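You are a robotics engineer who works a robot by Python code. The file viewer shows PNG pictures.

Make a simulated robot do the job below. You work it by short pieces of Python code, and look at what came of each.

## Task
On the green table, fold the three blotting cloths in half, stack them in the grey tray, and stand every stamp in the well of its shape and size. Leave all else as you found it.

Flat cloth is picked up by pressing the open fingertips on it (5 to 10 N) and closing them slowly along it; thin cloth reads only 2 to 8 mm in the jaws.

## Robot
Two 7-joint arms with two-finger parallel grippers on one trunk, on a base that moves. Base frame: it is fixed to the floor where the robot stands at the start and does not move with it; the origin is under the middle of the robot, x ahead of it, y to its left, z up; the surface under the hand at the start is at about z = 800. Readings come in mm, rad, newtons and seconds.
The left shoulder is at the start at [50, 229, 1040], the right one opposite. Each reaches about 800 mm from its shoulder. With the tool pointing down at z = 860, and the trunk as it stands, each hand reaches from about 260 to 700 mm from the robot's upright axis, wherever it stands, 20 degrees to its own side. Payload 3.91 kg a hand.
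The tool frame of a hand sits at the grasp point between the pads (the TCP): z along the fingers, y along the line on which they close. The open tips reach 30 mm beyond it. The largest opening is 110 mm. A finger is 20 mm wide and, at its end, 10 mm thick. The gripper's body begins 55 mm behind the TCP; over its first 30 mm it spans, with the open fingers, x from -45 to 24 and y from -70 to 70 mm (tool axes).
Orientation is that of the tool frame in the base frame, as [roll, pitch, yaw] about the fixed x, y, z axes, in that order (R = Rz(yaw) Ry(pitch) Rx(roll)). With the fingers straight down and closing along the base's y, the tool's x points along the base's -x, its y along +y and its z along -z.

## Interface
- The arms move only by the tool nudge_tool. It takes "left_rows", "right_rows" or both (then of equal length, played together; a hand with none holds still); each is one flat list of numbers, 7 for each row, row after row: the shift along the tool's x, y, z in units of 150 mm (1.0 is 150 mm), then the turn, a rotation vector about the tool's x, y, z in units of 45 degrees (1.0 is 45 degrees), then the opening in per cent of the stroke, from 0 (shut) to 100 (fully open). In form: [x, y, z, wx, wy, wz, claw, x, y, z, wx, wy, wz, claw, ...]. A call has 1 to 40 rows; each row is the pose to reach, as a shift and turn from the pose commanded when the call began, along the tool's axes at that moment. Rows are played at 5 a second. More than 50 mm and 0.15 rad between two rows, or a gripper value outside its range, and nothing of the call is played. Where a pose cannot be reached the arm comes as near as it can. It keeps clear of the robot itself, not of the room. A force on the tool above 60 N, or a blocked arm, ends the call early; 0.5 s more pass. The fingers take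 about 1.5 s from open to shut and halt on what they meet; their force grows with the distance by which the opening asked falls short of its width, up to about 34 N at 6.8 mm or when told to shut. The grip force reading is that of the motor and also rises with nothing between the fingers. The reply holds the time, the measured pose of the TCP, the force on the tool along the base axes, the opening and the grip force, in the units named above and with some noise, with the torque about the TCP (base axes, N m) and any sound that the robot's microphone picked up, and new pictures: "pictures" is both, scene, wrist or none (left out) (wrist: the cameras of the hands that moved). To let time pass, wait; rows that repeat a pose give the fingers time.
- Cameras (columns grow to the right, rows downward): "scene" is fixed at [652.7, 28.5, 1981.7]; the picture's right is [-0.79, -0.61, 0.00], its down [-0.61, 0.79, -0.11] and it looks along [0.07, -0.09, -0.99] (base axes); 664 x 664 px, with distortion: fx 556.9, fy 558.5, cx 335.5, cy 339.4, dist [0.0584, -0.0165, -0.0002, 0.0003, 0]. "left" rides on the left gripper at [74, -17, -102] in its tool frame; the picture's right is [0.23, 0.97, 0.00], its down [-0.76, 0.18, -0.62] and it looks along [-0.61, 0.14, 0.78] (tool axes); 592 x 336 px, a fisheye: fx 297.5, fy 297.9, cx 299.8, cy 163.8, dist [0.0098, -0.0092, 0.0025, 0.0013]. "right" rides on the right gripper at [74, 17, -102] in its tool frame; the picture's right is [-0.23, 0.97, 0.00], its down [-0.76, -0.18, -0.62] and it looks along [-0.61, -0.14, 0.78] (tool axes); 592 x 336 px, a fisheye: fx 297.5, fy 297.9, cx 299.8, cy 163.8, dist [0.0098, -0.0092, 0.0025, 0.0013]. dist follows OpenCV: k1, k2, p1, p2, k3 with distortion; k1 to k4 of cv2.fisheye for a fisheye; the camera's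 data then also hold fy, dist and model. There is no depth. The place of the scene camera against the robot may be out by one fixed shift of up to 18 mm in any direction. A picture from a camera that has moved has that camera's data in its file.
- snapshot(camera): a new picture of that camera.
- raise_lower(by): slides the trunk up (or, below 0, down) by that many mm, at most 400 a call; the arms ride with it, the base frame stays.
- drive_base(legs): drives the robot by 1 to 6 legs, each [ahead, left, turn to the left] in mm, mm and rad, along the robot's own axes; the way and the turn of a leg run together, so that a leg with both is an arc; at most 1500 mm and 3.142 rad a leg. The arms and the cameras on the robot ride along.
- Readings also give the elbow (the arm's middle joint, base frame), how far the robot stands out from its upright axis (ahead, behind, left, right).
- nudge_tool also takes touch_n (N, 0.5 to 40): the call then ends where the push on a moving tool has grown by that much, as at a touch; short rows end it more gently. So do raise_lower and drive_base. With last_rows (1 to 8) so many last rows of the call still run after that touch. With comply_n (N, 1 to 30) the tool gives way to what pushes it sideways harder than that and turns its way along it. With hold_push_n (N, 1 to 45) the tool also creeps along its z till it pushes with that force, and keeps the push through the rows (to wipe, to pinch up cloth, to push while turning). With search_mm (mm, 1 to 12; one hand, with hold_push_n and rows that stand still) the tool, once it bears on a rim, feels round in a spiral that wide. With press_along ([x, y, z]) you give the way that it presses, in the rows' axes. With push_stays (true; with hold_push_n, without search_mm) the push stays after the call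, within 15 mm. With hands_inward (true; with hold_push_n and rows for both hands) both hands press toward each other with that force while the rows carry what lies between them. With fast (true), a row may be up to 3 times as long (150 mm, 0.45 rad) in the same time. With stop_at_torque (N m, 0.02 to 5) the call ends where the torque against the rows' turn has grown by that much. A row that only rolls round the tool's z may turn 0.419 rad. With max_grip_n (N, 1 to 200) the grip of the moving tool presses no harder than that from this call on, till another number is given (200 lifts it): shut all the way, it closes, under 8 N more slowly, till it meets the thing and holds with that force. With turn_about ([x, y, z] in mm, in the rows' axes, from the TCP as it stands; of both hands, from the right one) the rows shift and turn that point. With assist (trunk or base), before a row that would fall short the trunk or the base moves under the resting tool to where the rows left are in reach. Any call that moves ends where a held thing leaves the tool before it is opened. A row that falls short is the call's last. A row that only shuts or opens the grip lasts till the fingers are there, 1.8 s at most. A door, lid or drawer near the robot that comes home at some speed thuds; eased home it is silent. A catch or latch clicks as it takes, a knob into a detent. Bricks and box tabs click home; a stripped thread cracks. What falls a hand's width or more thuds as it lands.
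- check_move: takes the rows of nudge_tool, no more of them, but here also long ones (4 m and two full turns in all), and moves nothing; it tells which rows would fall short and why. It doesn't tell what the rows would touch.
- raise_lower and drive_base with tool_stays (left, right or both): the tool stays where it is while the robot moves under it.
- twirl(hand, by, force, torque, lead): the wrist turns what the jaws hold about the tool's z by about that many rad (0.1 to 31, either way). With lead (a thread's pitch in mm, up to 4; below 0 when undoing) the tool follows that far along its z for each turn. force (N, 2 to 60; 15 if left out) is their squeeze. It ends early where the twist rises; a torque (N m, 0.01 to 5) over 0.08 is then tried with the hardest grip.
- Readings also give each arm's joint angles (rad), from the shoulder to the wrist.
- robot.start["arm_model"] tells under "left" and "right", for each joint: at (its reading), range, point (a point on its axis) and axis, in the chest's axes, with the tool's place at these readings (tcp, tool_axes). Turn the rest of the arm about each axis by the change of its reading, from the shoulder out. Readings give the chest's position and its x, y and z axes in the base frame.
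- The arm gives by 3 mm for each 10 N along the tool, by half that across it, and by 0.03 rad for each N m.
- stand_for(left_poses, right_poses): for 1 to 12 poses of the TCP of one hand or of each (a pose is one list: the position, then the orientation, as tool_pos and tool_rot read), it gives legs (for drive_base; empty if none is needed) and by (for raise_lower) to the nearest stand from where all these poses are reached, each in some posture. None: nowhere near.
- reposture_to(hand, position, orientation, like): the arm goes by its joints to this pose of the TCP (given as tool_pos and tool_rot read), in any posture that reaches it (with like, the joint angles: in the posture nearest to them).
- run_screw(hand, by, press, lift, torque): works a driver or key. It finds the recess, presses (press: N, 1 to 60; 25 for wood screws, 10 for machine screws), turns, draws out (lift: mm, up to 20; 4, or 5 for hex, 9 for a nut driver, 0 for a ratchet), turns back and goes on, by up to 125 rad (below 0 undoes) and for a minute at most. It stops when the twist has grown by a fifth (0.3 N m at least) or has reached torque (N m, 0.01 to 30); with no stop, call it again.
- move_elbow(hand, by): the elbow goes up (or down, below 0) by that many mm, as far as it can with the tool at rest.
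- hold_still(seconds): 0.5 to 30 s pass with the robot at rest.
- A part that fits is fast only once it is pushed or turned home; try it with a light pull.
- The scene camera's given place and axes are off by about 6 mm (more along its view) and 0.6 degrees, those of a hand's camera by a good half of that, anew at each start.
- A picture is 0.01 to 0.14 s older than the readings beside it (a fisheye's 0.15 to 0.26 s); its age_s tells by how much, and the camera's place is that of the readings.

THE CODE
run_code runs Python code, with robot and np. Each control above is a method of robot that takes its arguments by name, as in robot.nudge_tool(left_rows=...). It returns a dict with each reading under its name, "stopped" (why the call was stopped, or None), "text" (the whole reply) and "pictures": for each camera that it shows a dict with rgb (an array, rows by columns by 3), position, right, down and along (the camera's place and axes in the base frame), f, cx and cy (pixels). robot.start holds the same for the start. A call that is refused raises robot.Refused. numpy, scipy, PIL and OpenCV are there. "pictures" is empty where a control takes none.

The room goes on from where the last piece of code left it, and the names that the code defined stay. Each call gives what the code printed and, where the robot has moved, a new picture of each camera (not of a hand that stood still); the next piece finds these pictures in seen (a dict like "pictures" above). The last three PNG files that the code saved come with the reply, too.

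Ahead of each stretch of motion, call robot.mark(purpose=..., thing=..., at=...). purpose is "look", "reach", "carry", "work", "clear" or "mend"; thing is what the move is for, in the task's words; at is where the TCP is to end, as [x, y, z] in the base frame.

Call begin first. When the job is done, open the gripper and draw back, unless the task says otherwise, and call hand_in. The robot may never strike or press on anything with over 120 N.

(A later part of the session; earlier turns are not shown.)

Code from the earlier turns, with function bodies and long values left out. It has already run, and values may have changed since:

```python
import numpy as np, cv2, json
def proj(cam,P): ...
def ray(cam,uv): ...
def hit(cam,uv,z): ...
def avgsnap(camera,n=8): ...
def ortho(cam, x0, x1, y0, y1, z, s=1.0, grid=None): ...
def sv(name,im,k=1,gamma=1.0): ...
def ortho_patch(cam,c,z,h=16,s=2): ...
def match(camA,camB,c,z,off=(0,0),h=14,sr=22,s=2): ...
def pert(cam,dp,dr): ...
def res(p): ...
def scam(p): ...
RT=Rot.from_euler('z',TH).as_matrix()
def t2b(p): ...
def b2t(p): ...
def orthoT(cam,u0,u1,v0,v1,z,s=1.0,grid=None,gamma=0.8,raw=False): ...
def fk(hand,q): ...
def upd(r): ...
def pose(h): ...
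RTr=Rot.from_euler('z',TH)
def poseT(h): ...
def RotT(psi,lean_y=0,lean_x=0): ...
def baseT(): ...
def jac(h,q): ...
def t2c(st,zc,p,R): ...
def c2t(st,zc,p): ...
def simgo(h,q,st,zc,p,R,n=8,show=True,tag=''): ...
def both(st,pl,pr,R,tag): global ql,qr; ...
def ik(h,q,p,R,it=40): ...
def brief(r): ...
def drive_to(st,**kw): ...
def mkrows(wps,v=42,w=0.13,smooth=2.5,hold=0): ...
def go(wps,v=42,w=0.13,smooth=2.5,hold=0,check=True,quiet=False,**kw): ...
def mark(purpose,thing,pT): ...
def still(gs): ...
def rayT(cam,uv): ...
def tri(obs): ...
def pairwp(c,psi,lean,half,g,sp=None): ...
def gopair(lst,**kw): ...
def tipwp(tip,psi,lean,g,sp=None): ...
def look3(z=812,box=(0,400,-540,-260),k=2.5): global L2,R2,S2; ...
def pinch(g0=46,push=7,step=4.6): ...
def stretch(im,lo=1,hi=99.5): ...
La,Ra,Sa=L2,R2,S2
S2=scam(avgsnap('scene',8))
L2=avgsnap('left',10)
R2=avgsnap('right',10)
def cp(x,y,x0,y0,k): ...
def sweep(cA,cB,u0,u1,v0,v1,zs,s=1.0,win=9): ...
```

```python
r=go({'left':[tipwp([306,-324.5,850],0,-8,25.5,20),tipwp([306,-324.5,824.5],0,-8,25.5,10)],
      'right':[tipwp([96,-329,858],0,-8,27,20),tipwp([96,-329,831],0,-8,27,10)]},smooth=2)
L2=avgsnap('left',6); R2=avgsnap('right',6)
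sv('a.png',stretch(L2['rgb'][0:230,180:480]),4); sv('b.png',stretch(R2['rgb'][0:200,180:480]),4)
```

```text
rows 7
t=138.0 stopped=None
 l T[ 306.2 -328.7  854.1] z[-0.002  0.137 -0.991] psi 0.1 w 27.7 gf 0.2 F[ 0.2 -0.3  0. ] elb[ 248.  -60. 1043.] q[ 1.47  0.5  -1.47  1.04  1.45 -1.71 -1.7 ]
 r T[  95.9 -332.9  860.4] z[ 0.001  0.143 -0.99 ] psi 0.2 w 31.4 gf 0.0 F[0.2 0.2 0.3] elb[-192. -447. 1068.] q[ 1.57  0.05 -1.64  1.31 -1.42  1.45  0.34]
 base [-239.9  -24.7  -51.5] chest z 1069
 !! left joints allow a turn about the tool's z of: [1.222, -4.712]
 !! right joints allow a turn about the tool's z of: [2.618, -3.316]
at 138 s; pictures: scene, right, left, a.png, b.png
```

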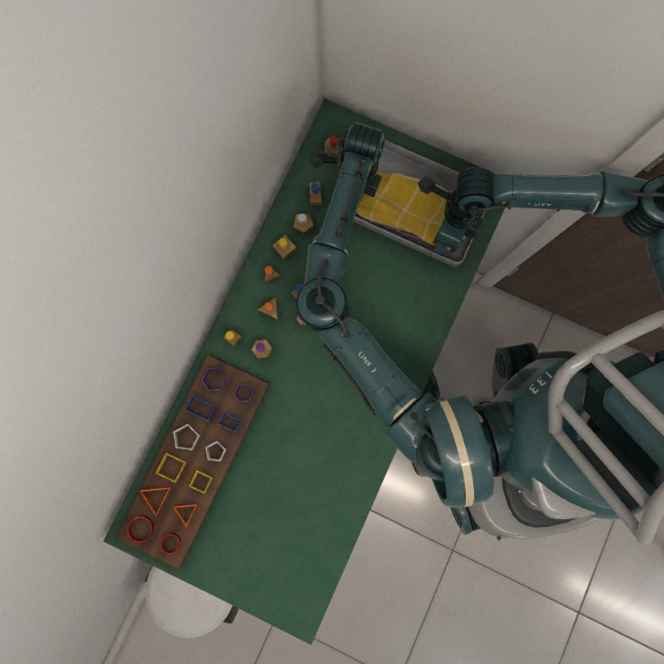

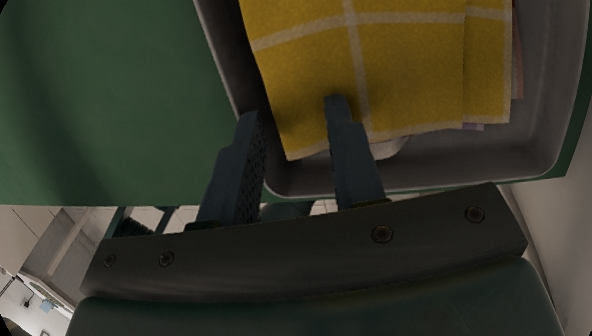

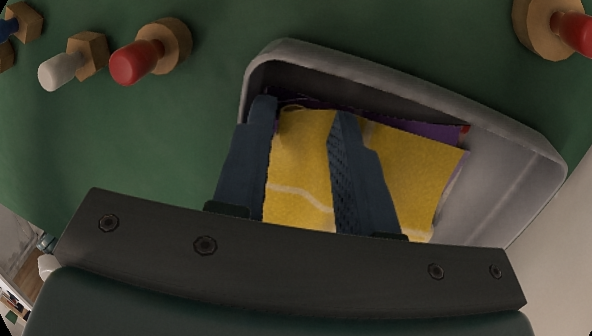

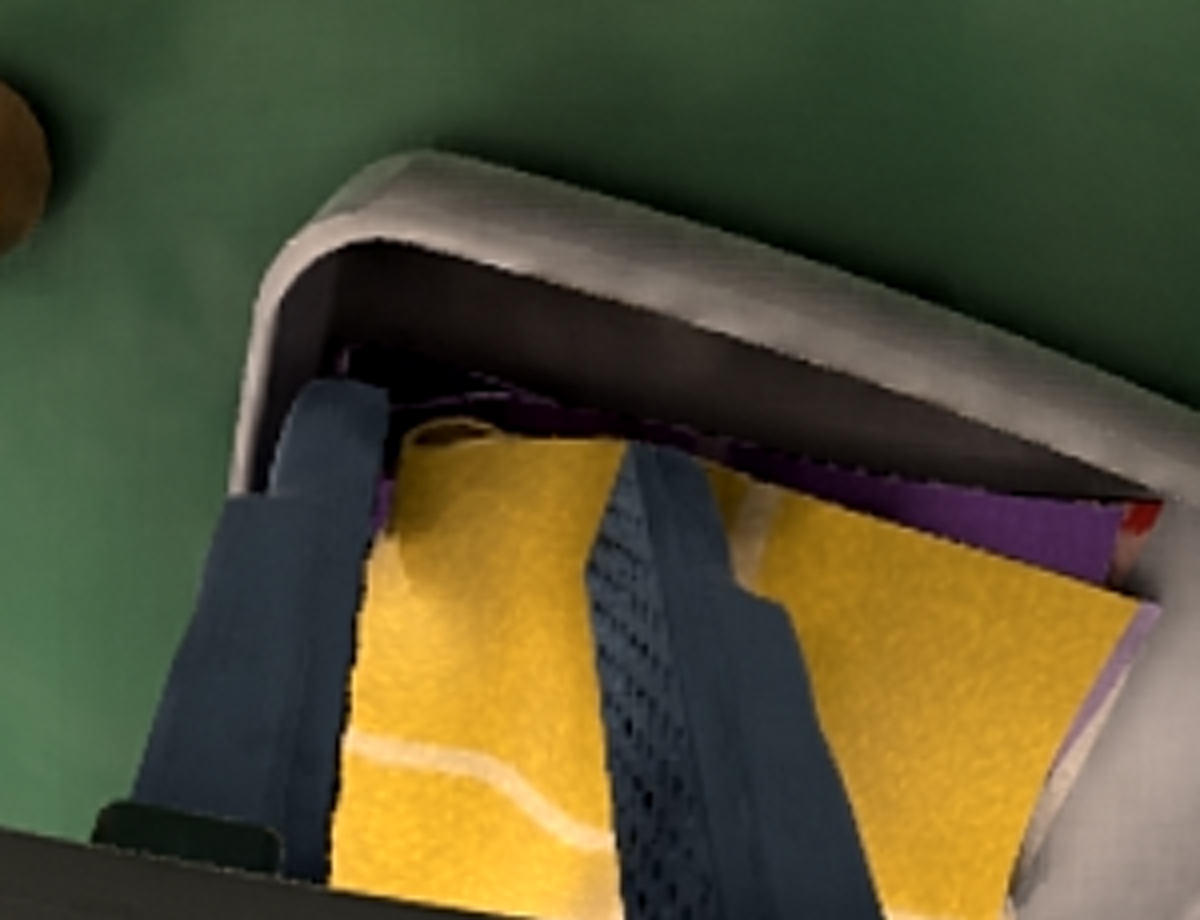

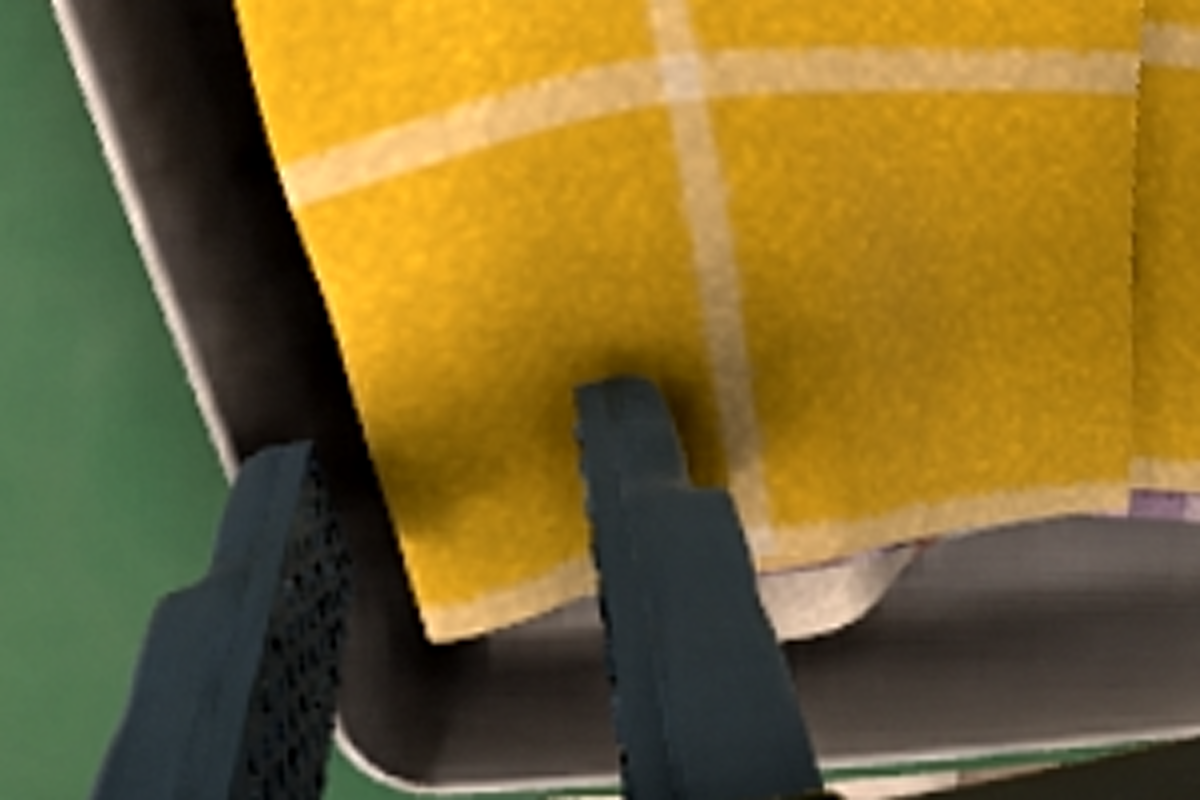

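```python
r=go({'left':[tipwp([306,-328,824],0,-5,0,1)],'right':[tipwp([96,-334,828.5],0,-2,0,1)]},smooth=1,hold=2)
L2=avgsnap('left',6); R2=avgsnap('right',6)
sv('a.png',stretch(L2['rgb'][0:230,180:480]),4); sv('b.png',stretch(R2['rgb'][0:200,180:480]),4)
```

```text
rows 6
t=139.3 stopped=None
 l T[ 305.8 -330.   853.5] z[ 0.005  0.093 -0.996] psi 0.0 w 2.1 gf 34.0 F[ 0.3 -0.3  0.1] elb[ 251.  -52. 1041.] q[ 1.46  0.53 -1.45  1.09  1.44 -1.68 -1.68]
 r T[  95.8 -335.3  858.9] z[ 0.     0.033 -0.999] psi -0.1 w 0.0 gf 19.6 F[-0.1  0.2  0. ] elb[-187. -442. 1078.] q[ 1.61  0.02 -1.68  1.34 -1.48  1.46  0.41]
 base [-240.   -24.6  -51.5] chest z 1069
 !! left joints allow a turn about the tool's z of: [1.222, -4.712]
 !! right joints allow a turn about the tool's z of: [2.618, -3.316]
at 139 s; pictures: scene, right, left, a.png, b.png
```

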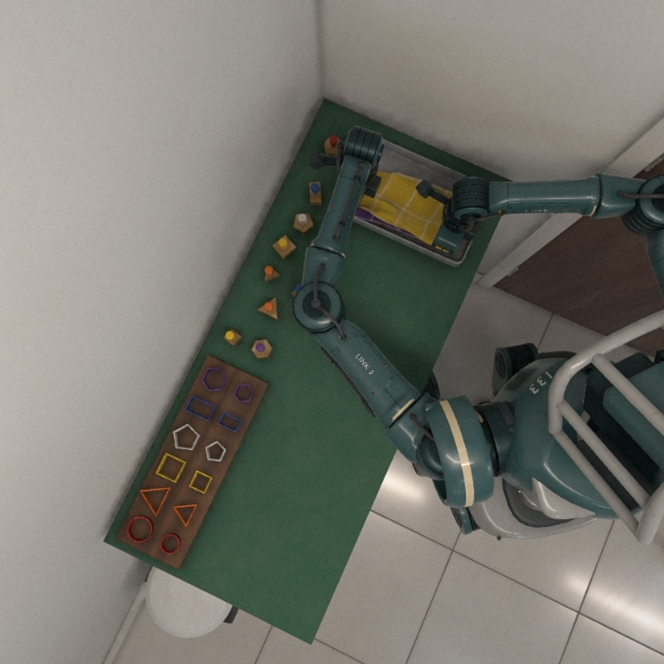

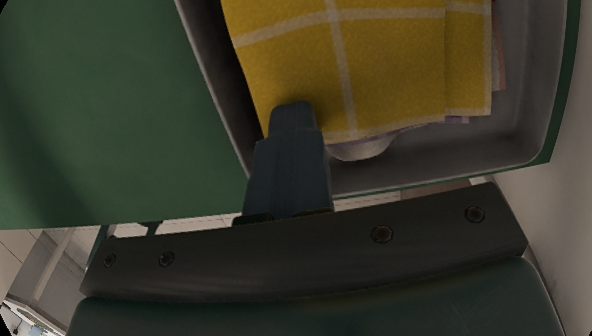

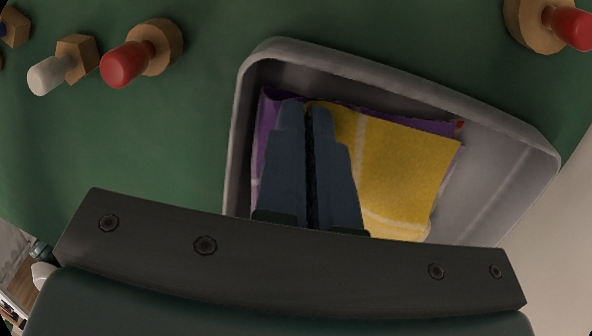

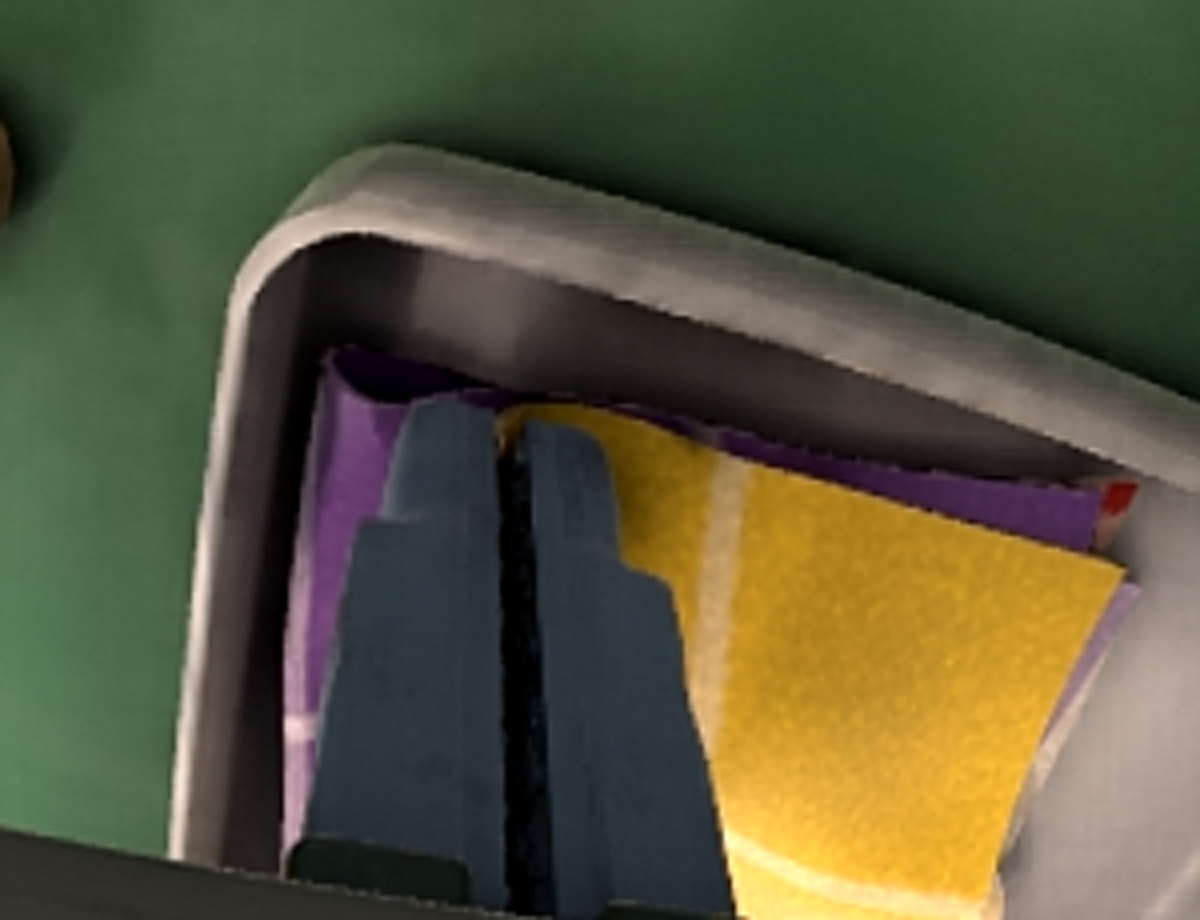

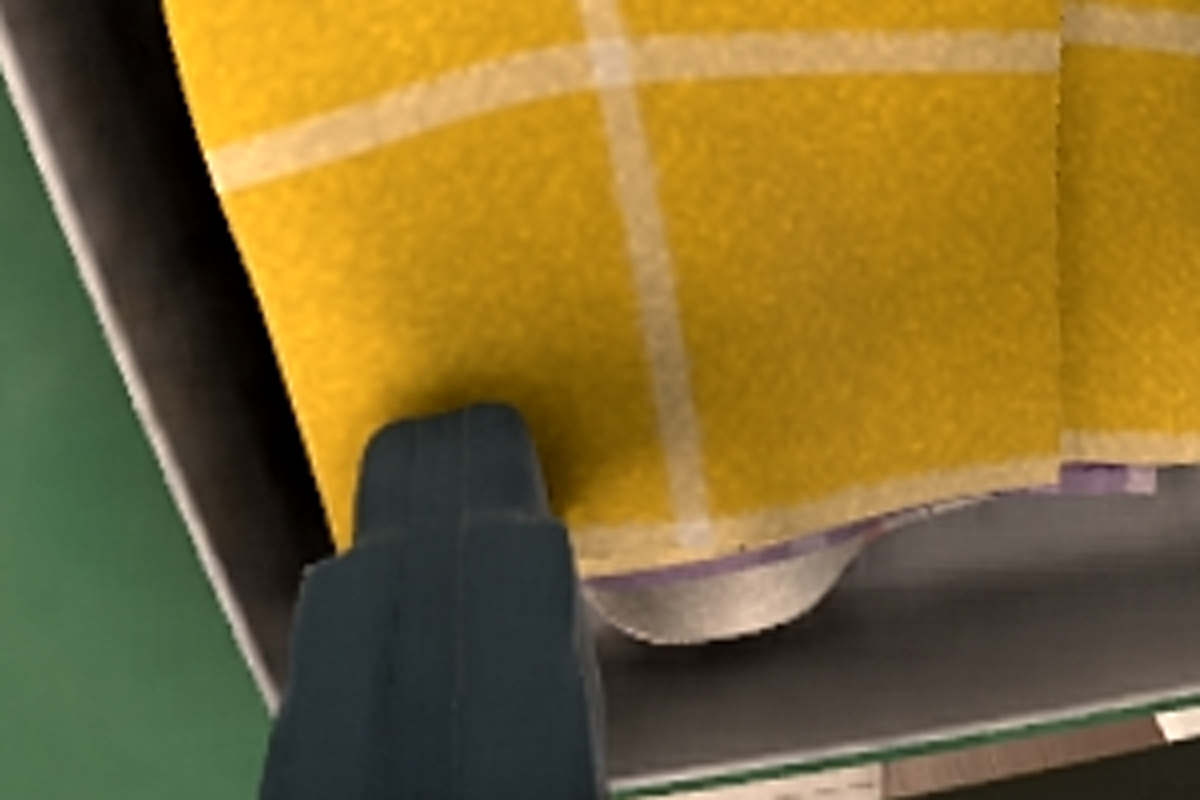

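```python
r=go({'right':[tipwp([96,-334,838],0,0,0,10),tipwp([96,-331,839],0,4,28),tipwp([96,-331,822.5],0,5,28,9)]},smooth=1.5)
Rb=avgsnap('right',6)
sv('b.png',stretch(Rb['rgb'][0:200,180:480]),4)
```

```text
rows 6
t=141.0 stopped=None
 l T[ 305.8 -330.1  853.5] z[ 0.005  0.093 -0.996] psi 0.0 w 2.1 gf 33.7 F[ 0.3 -0.3  0.1] elb[ 251.  -52. 1041.] q[ 1.46  0.53 -1.45  1.09  1.44 -1.68 -1.68]
 r T[  96.2 -328.3  852.1] z[-0.005 -0.08  -0.997] psi -0.1 w 30.8 gf 0.1 F[0.  0.5 0.3] elb[-175. -432. 1085.] q[ 1.63 -0.02 -1.74  1.37 -1.55  1.46  0.49]
 base [-240.   -24.6  -51.5] chest z 1069
 !! right joints allow a turn about the tool's z of: [2.443, -3.491]
at 141 s; pictures: scene, right, b.png
```

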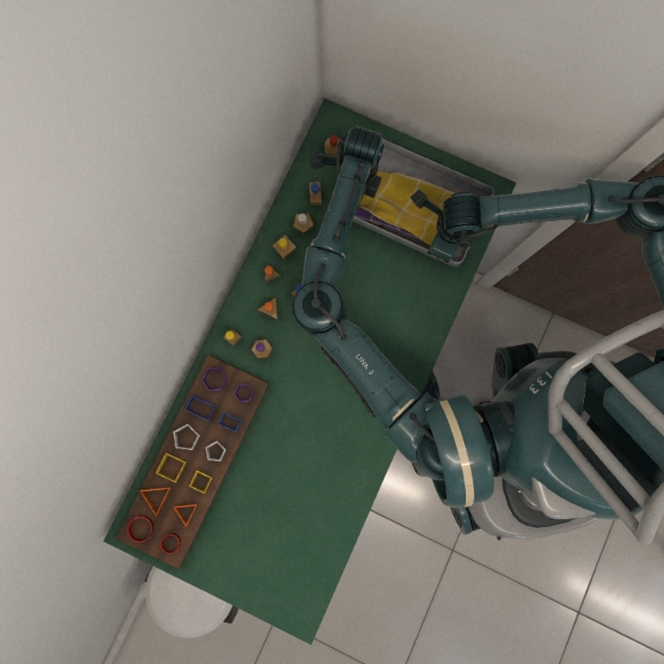

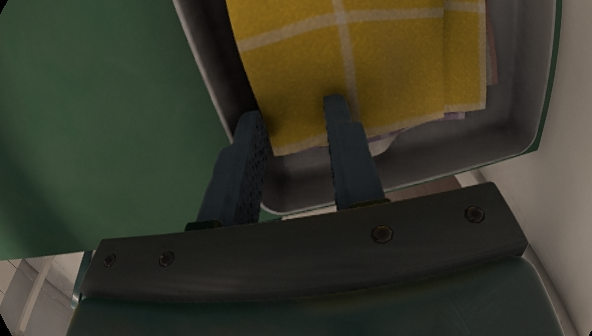

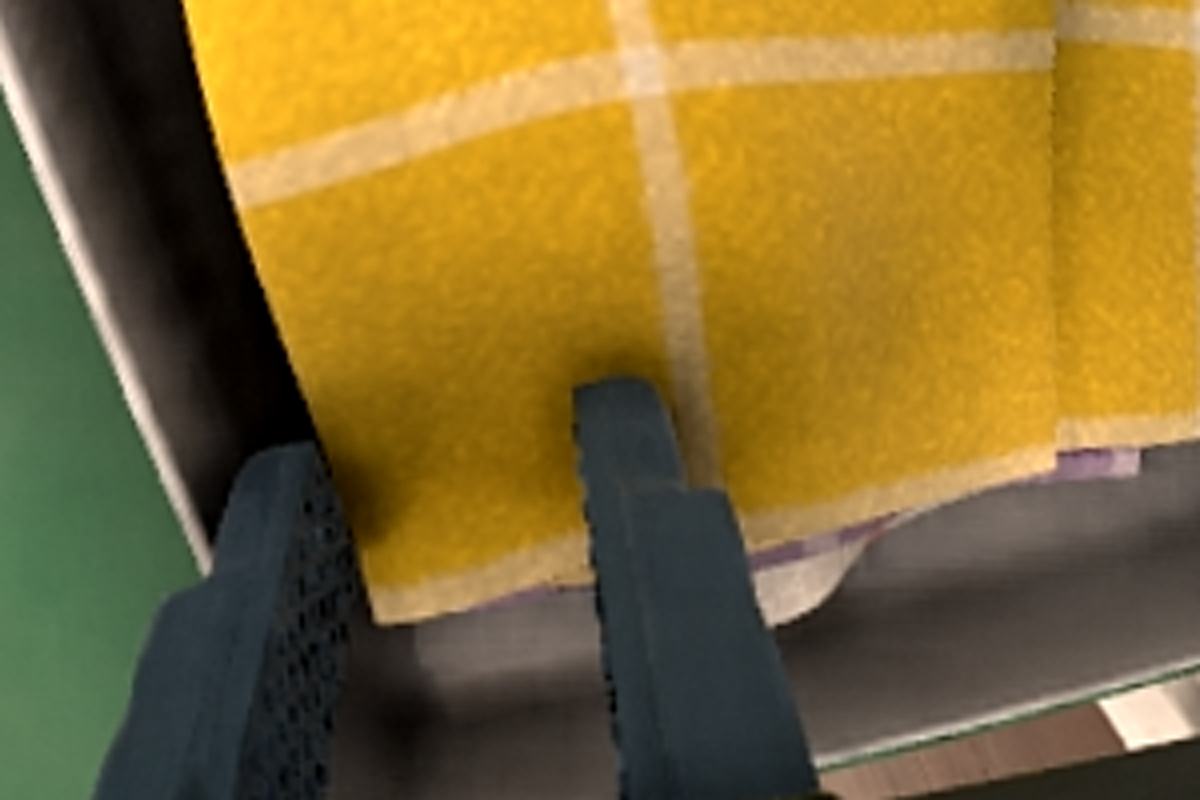

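```python
def camat(cam_ref,pT_ref,R_ref,pT,R):
    D=(RTr*R)*(RTr*R_ref).inv(); c=dict(cam_ref)
    c['position']=t2b(pT)+D.apply(cam_ref['position']-t2b(pT_ref))
    for k in('right','down','along'): c[k]=D.apply(cam_ref[k])
    return c
pr,Rr=poseT('right')
Rprev=camat(Rb,pr,Rr,[95.9,-332.9,860.4],RotT(0.2,0,8.2))
for n,a,b in [('fold corner',(432,643),(375,624)),('fold cross',(293,188),(233,188)),('cross',(682,78),(645,70)),('topcorner',(1131,512),(1057,467))]:
    print(n,*[np.round(x,1) for x in tri([(Rprev,cp(*a,180,0,4)),(Rb,cp(*b,180,0,4))])])
print('tips',*[np.round(x,1) for x in tri([(R2,cp(500,404,180,0,4)),(Rb,cp(500,404,180,0,4))])])
for n,a,b in [('fold cross',(213,174),(233,188)),('cross',(612,62),(645,70))]:
    print(n,*[np.round(x,1) for x in tri([(R2,cp(*a,180,0,4)),(Rb,cp(*b,180,0,4))])])
o,d=rayT(Rb,cp(375,624,180,0,4))
for z in (815,820,825,830,835): print(np.round(o+d*(z-o[2])/d[2],1))
```

```text
fold corner [  77.7 -314.4  830.3] [5.9 5.9]
fold cross [ 139.1 -312.7  822.6] [2.5 2.5]
cross [ 141.4 -360.8  818. ] [1. 1.]
topcorner [  60.3 -425.1  797.4] [0.7 0.7]
tips [  93.1 -334.9  798.1] [1.5 1.5]
fold cross [ 143.3 -313.9  830.2] [0. 0.]
cross [ 143.8 -359.9  823.3] [0.3 0.3]
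[  73.7 -310.   815. ]
[  77.2 -311.   820. ]
[  80.7 -311.9  825. ]
[  84.2 -312.9  830. ]
[  87.7 -313.9  835. ]
at 141 s; pictures: none, as the robot has not moved
```

```python
r=go({'right':[tipwp([96,-331.5,823],0,13,27,2),tipwp([96,-335,820],0,13,0,1)]},smooth=1,hold=2)
R2=avgsnap('right',6)
sv('b.png',stretch(R2['rgb'][0:200,180:480]),4)
```

```text
rows 10
t=149.2 stopped=None
 l T[ 305.8 -330.1  853.5] z[ 0.005  0.093 -0.996] psi 0.0 w 2.1 gf 33.7 F[ 0.2 -0.2  0.2] elb[ 251.  -52. 1041.] q[ 1.46  0.53 -1.45  1.09  1.44 -1.68 -1.68]
 r T[  96.3 -328.4  849.9] z[ 0.001 -0.229 -0.974] psi -0.1 w 2.1 gf 0.0 F[-0.   0.3 -0.1] elb[-166. -421. 1095.] q[ 1.67 -0.07 -1.8   1.4  -1.63  1.48  0.58]
 base [-240.   -24.6  -51.5] chest z 1069
 !! right joints allow a turn about the tool's z of: [2.443, -3.491]
at 149 s; pictures: scene, right, b.png
```

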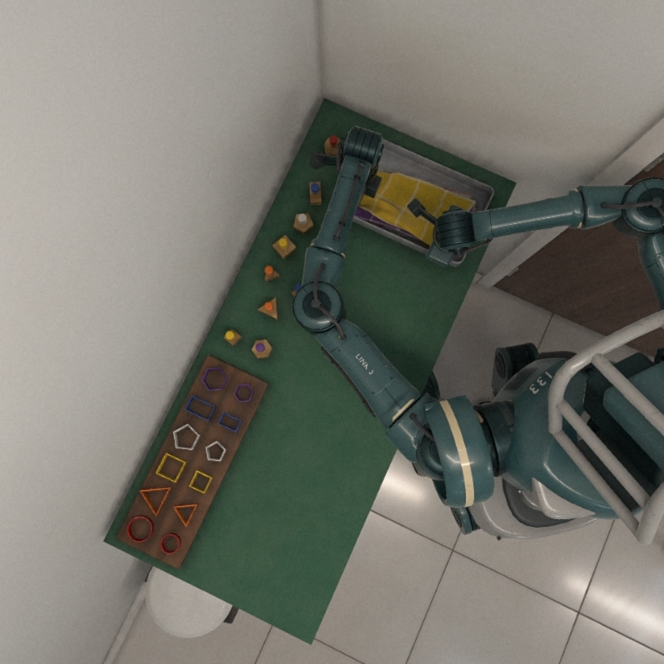

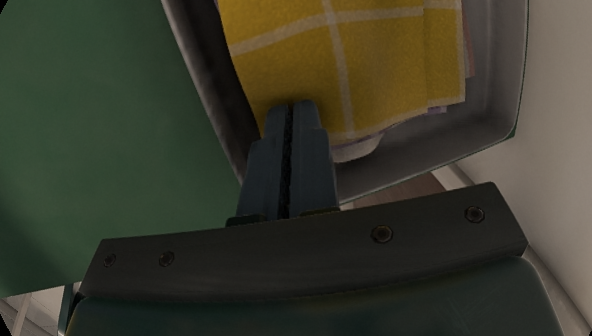

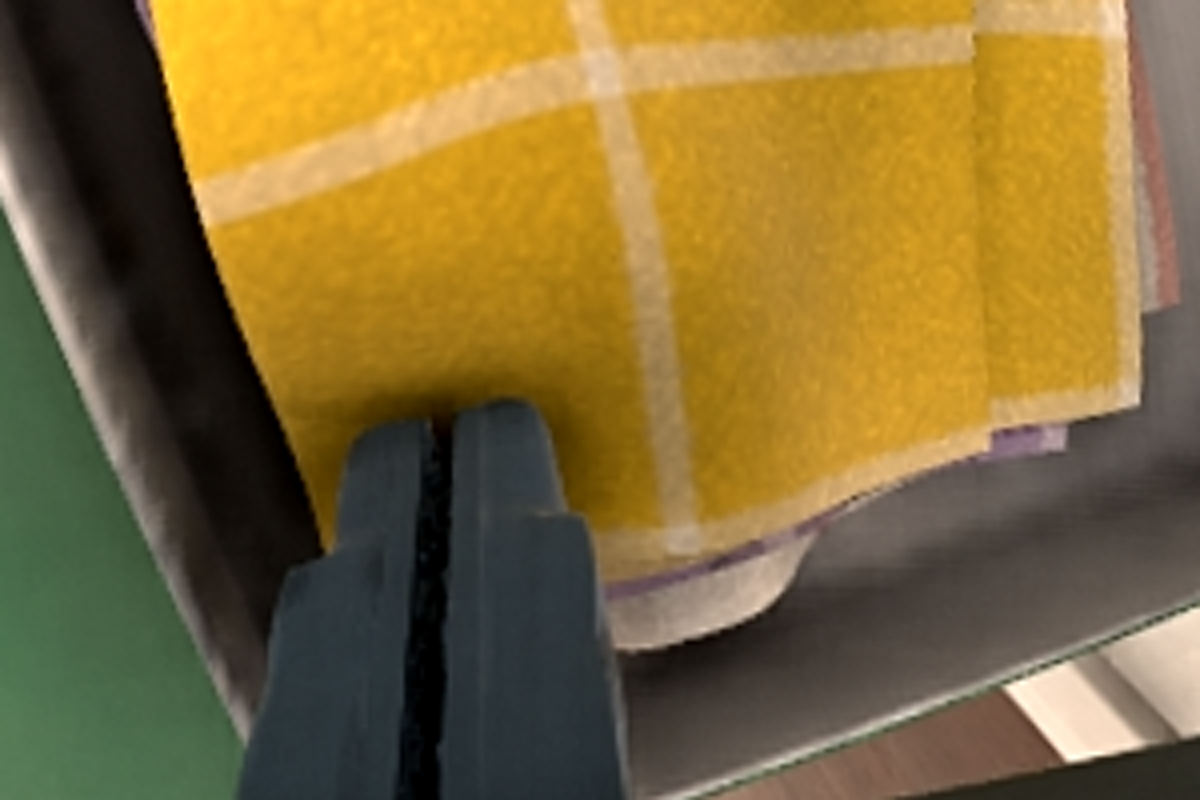

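```python
r=go({'left':[tipwp([305,-328,850],0,0,0,12),tipwp([292,-332,905],0,3,0,16)],
      'right':[tipwp([98,-334,846],0,8,2,12),tipwp([108,-328,862],0,5,33,16)]},smooth=2)
S2=scam(avgsnap('scene',4)); L2=avgsnap('left',4); R2=avgsnap('right',6)
sv('a.png',stretch(L2['rgb']),2.5); sv('b.png',stretch(R2['rgb'][0:200,130:480]),4); sv('c.png',orthoT(S2,20,360,-500,-280,825,3,20,0.7))
```

```text
rows 8
t=151.4 stopped=None
 l T[ 292.4 -330.5  935.1] z[-0.007 -0.058 -0.998] psi -0.1 w 2.1 gf 34.0 F[ 0.4 -0.3 -0.5] elb[ 264.  -26. 1067.] q[ 1.54  0.62 -1.34  1.26  1.49 -1.71 -1.61]
 r T[ 108.  -325.1  891.5] z[-0.002 -0.09  -0.996] psi 0.2 w 35.1 gf 0.0 F[-0.1 -0.1 -0.3] elb[-169. -422. 1104.] q[ 1.69 -0.06 -1.69  1.32 -1.5   1.52  0.46]
 base [-239.9  -24.7  -51.5] chest z 1069
 !! left joints allow a turn about the tool's z of: [1.396, -4.538]
 !! right joints allow a turn about the tool's z of: [2.443, -3.316]
at 151 s; pictures: scene, right, left, a.png, b.png, c.png
```

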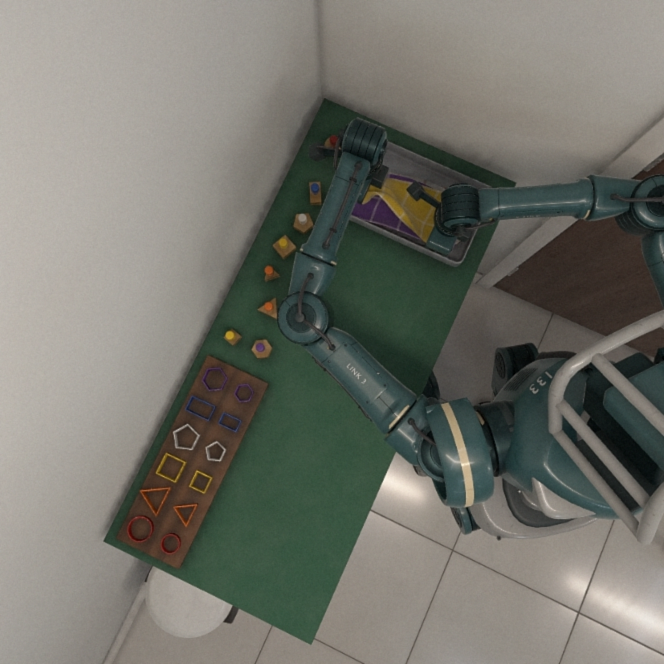

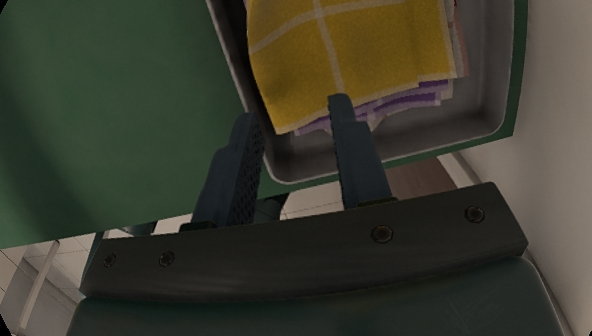

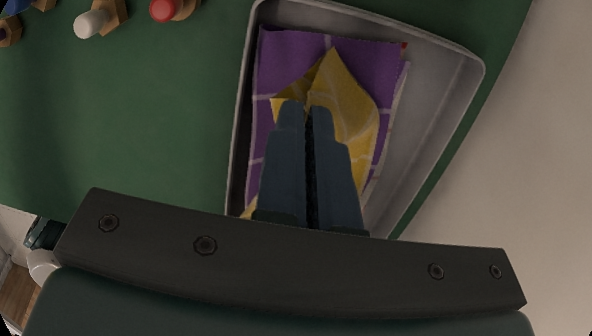

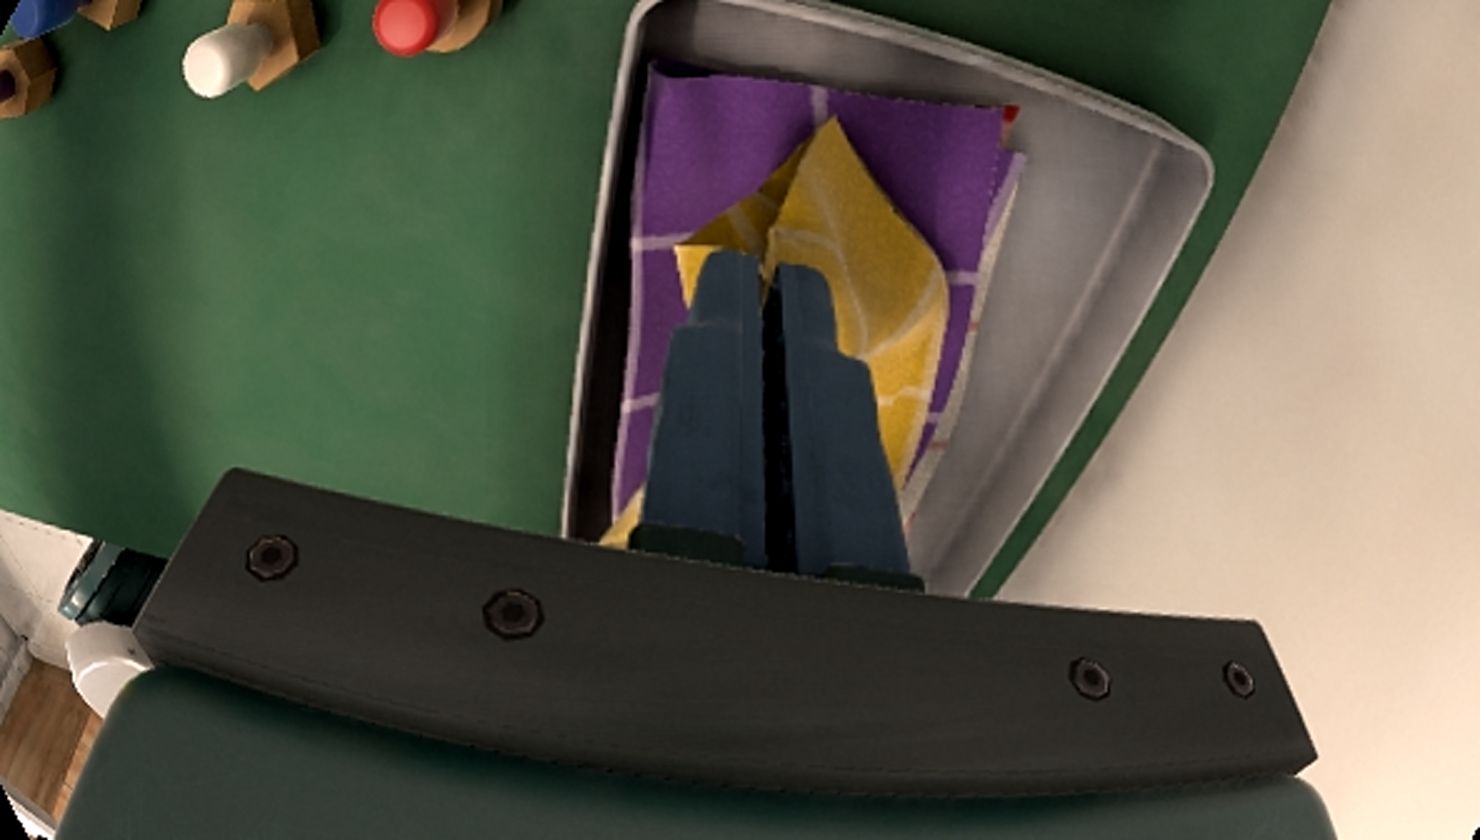

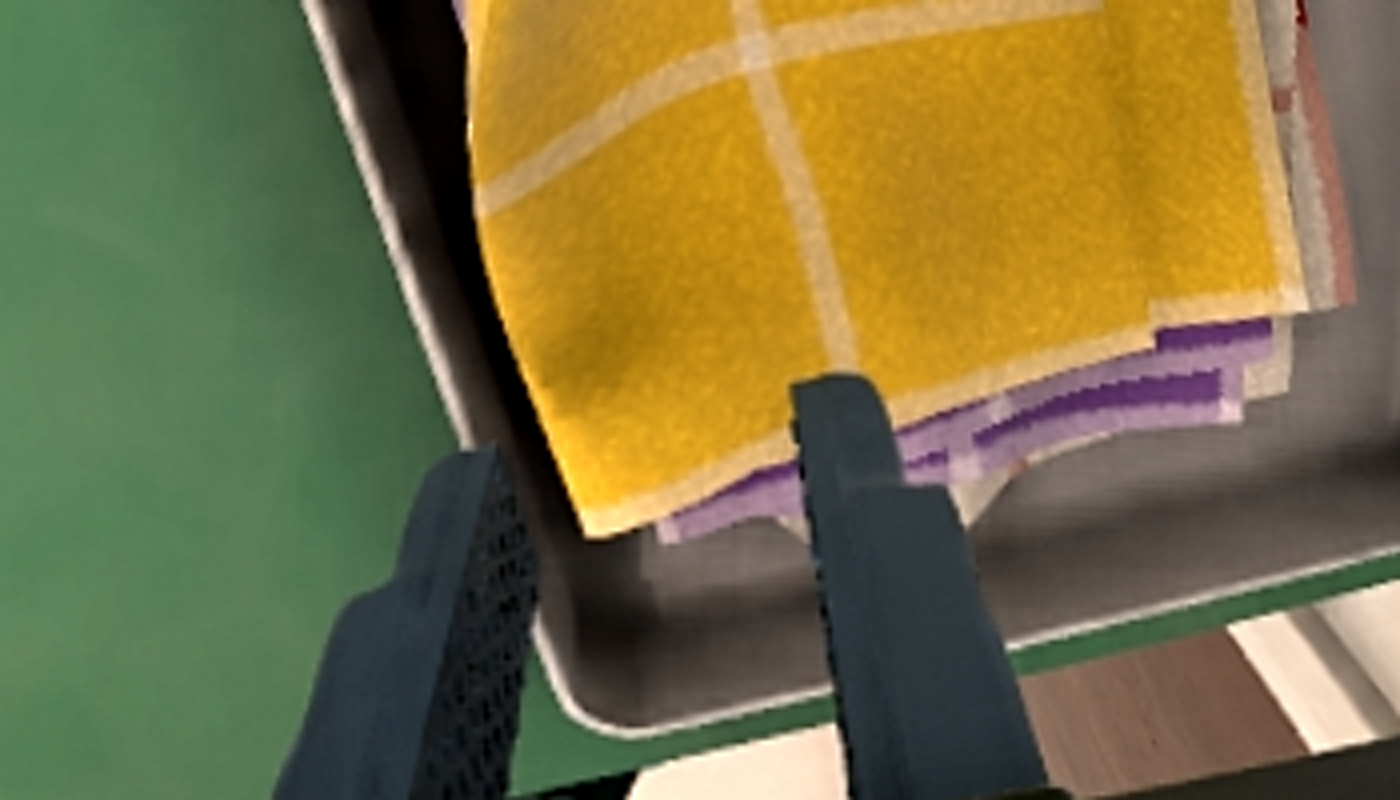

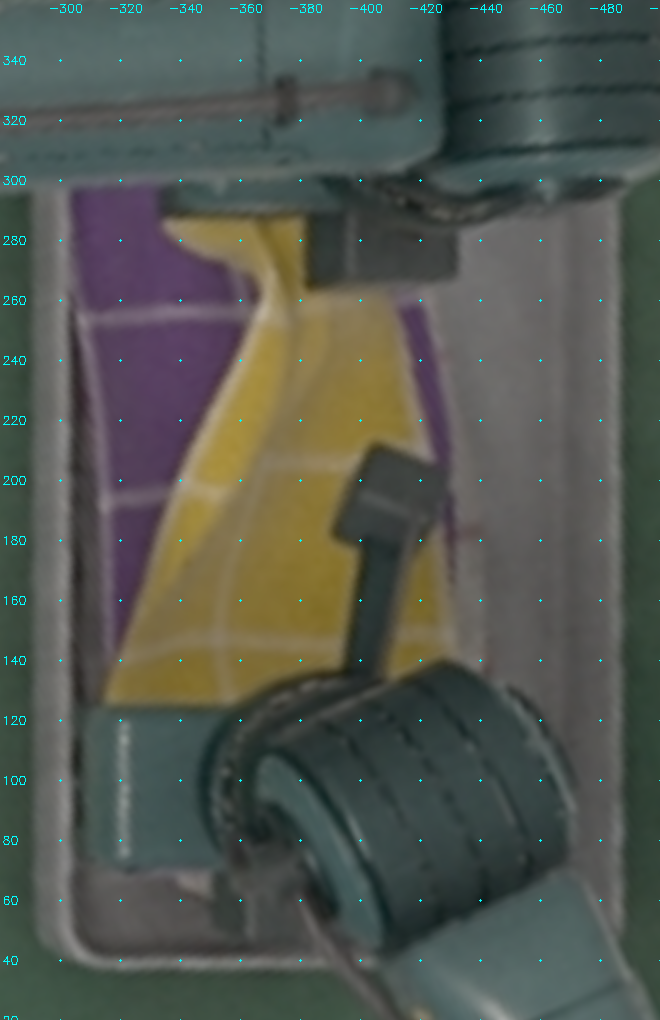

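```python
def sc_uv(cam,u,v,z): return proj(cam,t2b([u,v,z]))
print(*[np.round(x,1) for x in tri([(R2,cp(482,200,130,0,4)),(pert(S2,RT@np.array([5,0,0]),np.zeros(3)),sc_uv(S2,140,-317.5,825))])])
print(*[np.round(x,1) for x in tri([(R2,cp(752,45,130,0,4)),(pert(S2,RT@np.array([5,0,0]),np.zeros(3)),sc_uv(S2,146,-353.5,825))])])
for px in [(482,200),(505,350),(590,538),(662,540)]:
    o,d=rayT(R2,cp(*px,130,0,4)); print(px,[np.round(o+d*(z-o[2])/d[2],1) for z in (820,830,840,850)])
sv('a.png',orthoT(R2,60,170,-380,-280,835,6,10,0.7))
```

```text
[ 145.4 -311.3  843. ] [0.2 0.2]
[ 152.5 -351.9  826.6] [1.8 1.8]
(482, 200) [array([ 140. , -308.1,  820. ]), array([ 142.4, -309.5,  830. ]), array([ 144.9, -310.8,  840. ]), array([ 147.3, -312.2,  850. ])]
(505, 350) [array([ 115.6, -304.5,  820. ]), array([ 119.4, -306. ,  830. ]), array([ 123.3, -307.6,  840. ]), array([ 127.1, -309.2,  850. ])]
(590, 538) [array([  78.3, -308.2,  820. ]), array([  84.3, -309.6,  830. ]), array([  90.3, -311. ,  840. ]), array([  96.3, -312.3,  850. ])]
(662, 540) [array([  74.5, -320. ,  820. ]), array([  80.7, -320.7,  830. ]), array([  86.9, -321.4,  840. ]), array([  93.1, -322.1,  850. ])]
at 151 s; pictures: a.png
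```

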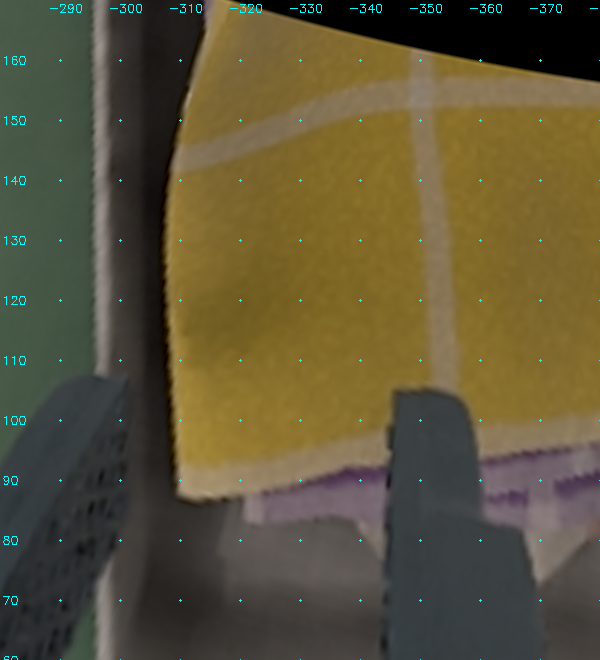

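```python
r=go({'left':[tipwp([270,-385,928],-12,8,0,16)]},smooth=2)
S2=scam(avgsnap('scene',4)); L2=avgsnap('left',4); R2=avgsnap('right',6)
sv('a.png',stretch(L2['rgb']),2.5); sv('b.png',stretch(R2['rgb'][0:200,130:480]),4); sv('c.png',np.hstack([orthoT(S2,60,260,-440,-280,835,4,10,0.7),orthoT(R2,60,260,-440,-280,835,4,10,0.7)]))
```

```text
rows 6
t=152.9 stopped=None
 l T[ 270.3 -380.6  958.1] z[-0.024 -0.133 -0.991] psi -11.9 w 2.1 gf 34.2 F[ 0.2 -0.3 -0.3] elb[ 247.  -64. 1080.] q[ 1.6   0.49 -1.35  1.14  1.52 -1.66 -1.8 ]
 r T[ 107.9 -325.1  891.4] z[-0.001 -0.09  -0.996] psi 0.3 w 35.1 gf 0.1 F[-0.   0.3  0. ] elb[-169. -422. 1103.] q[ 1.7  -0.06 -1.68  1.32 -1.5   1.53  0.46]
 base [-240.1  -24.8  -51.5] chest z 1068
 !! left joints allow a turn about the tool's z of: [1.047, -4.712]
at 154 s; pictures: scene, left, a.png, b.png, c.png
```

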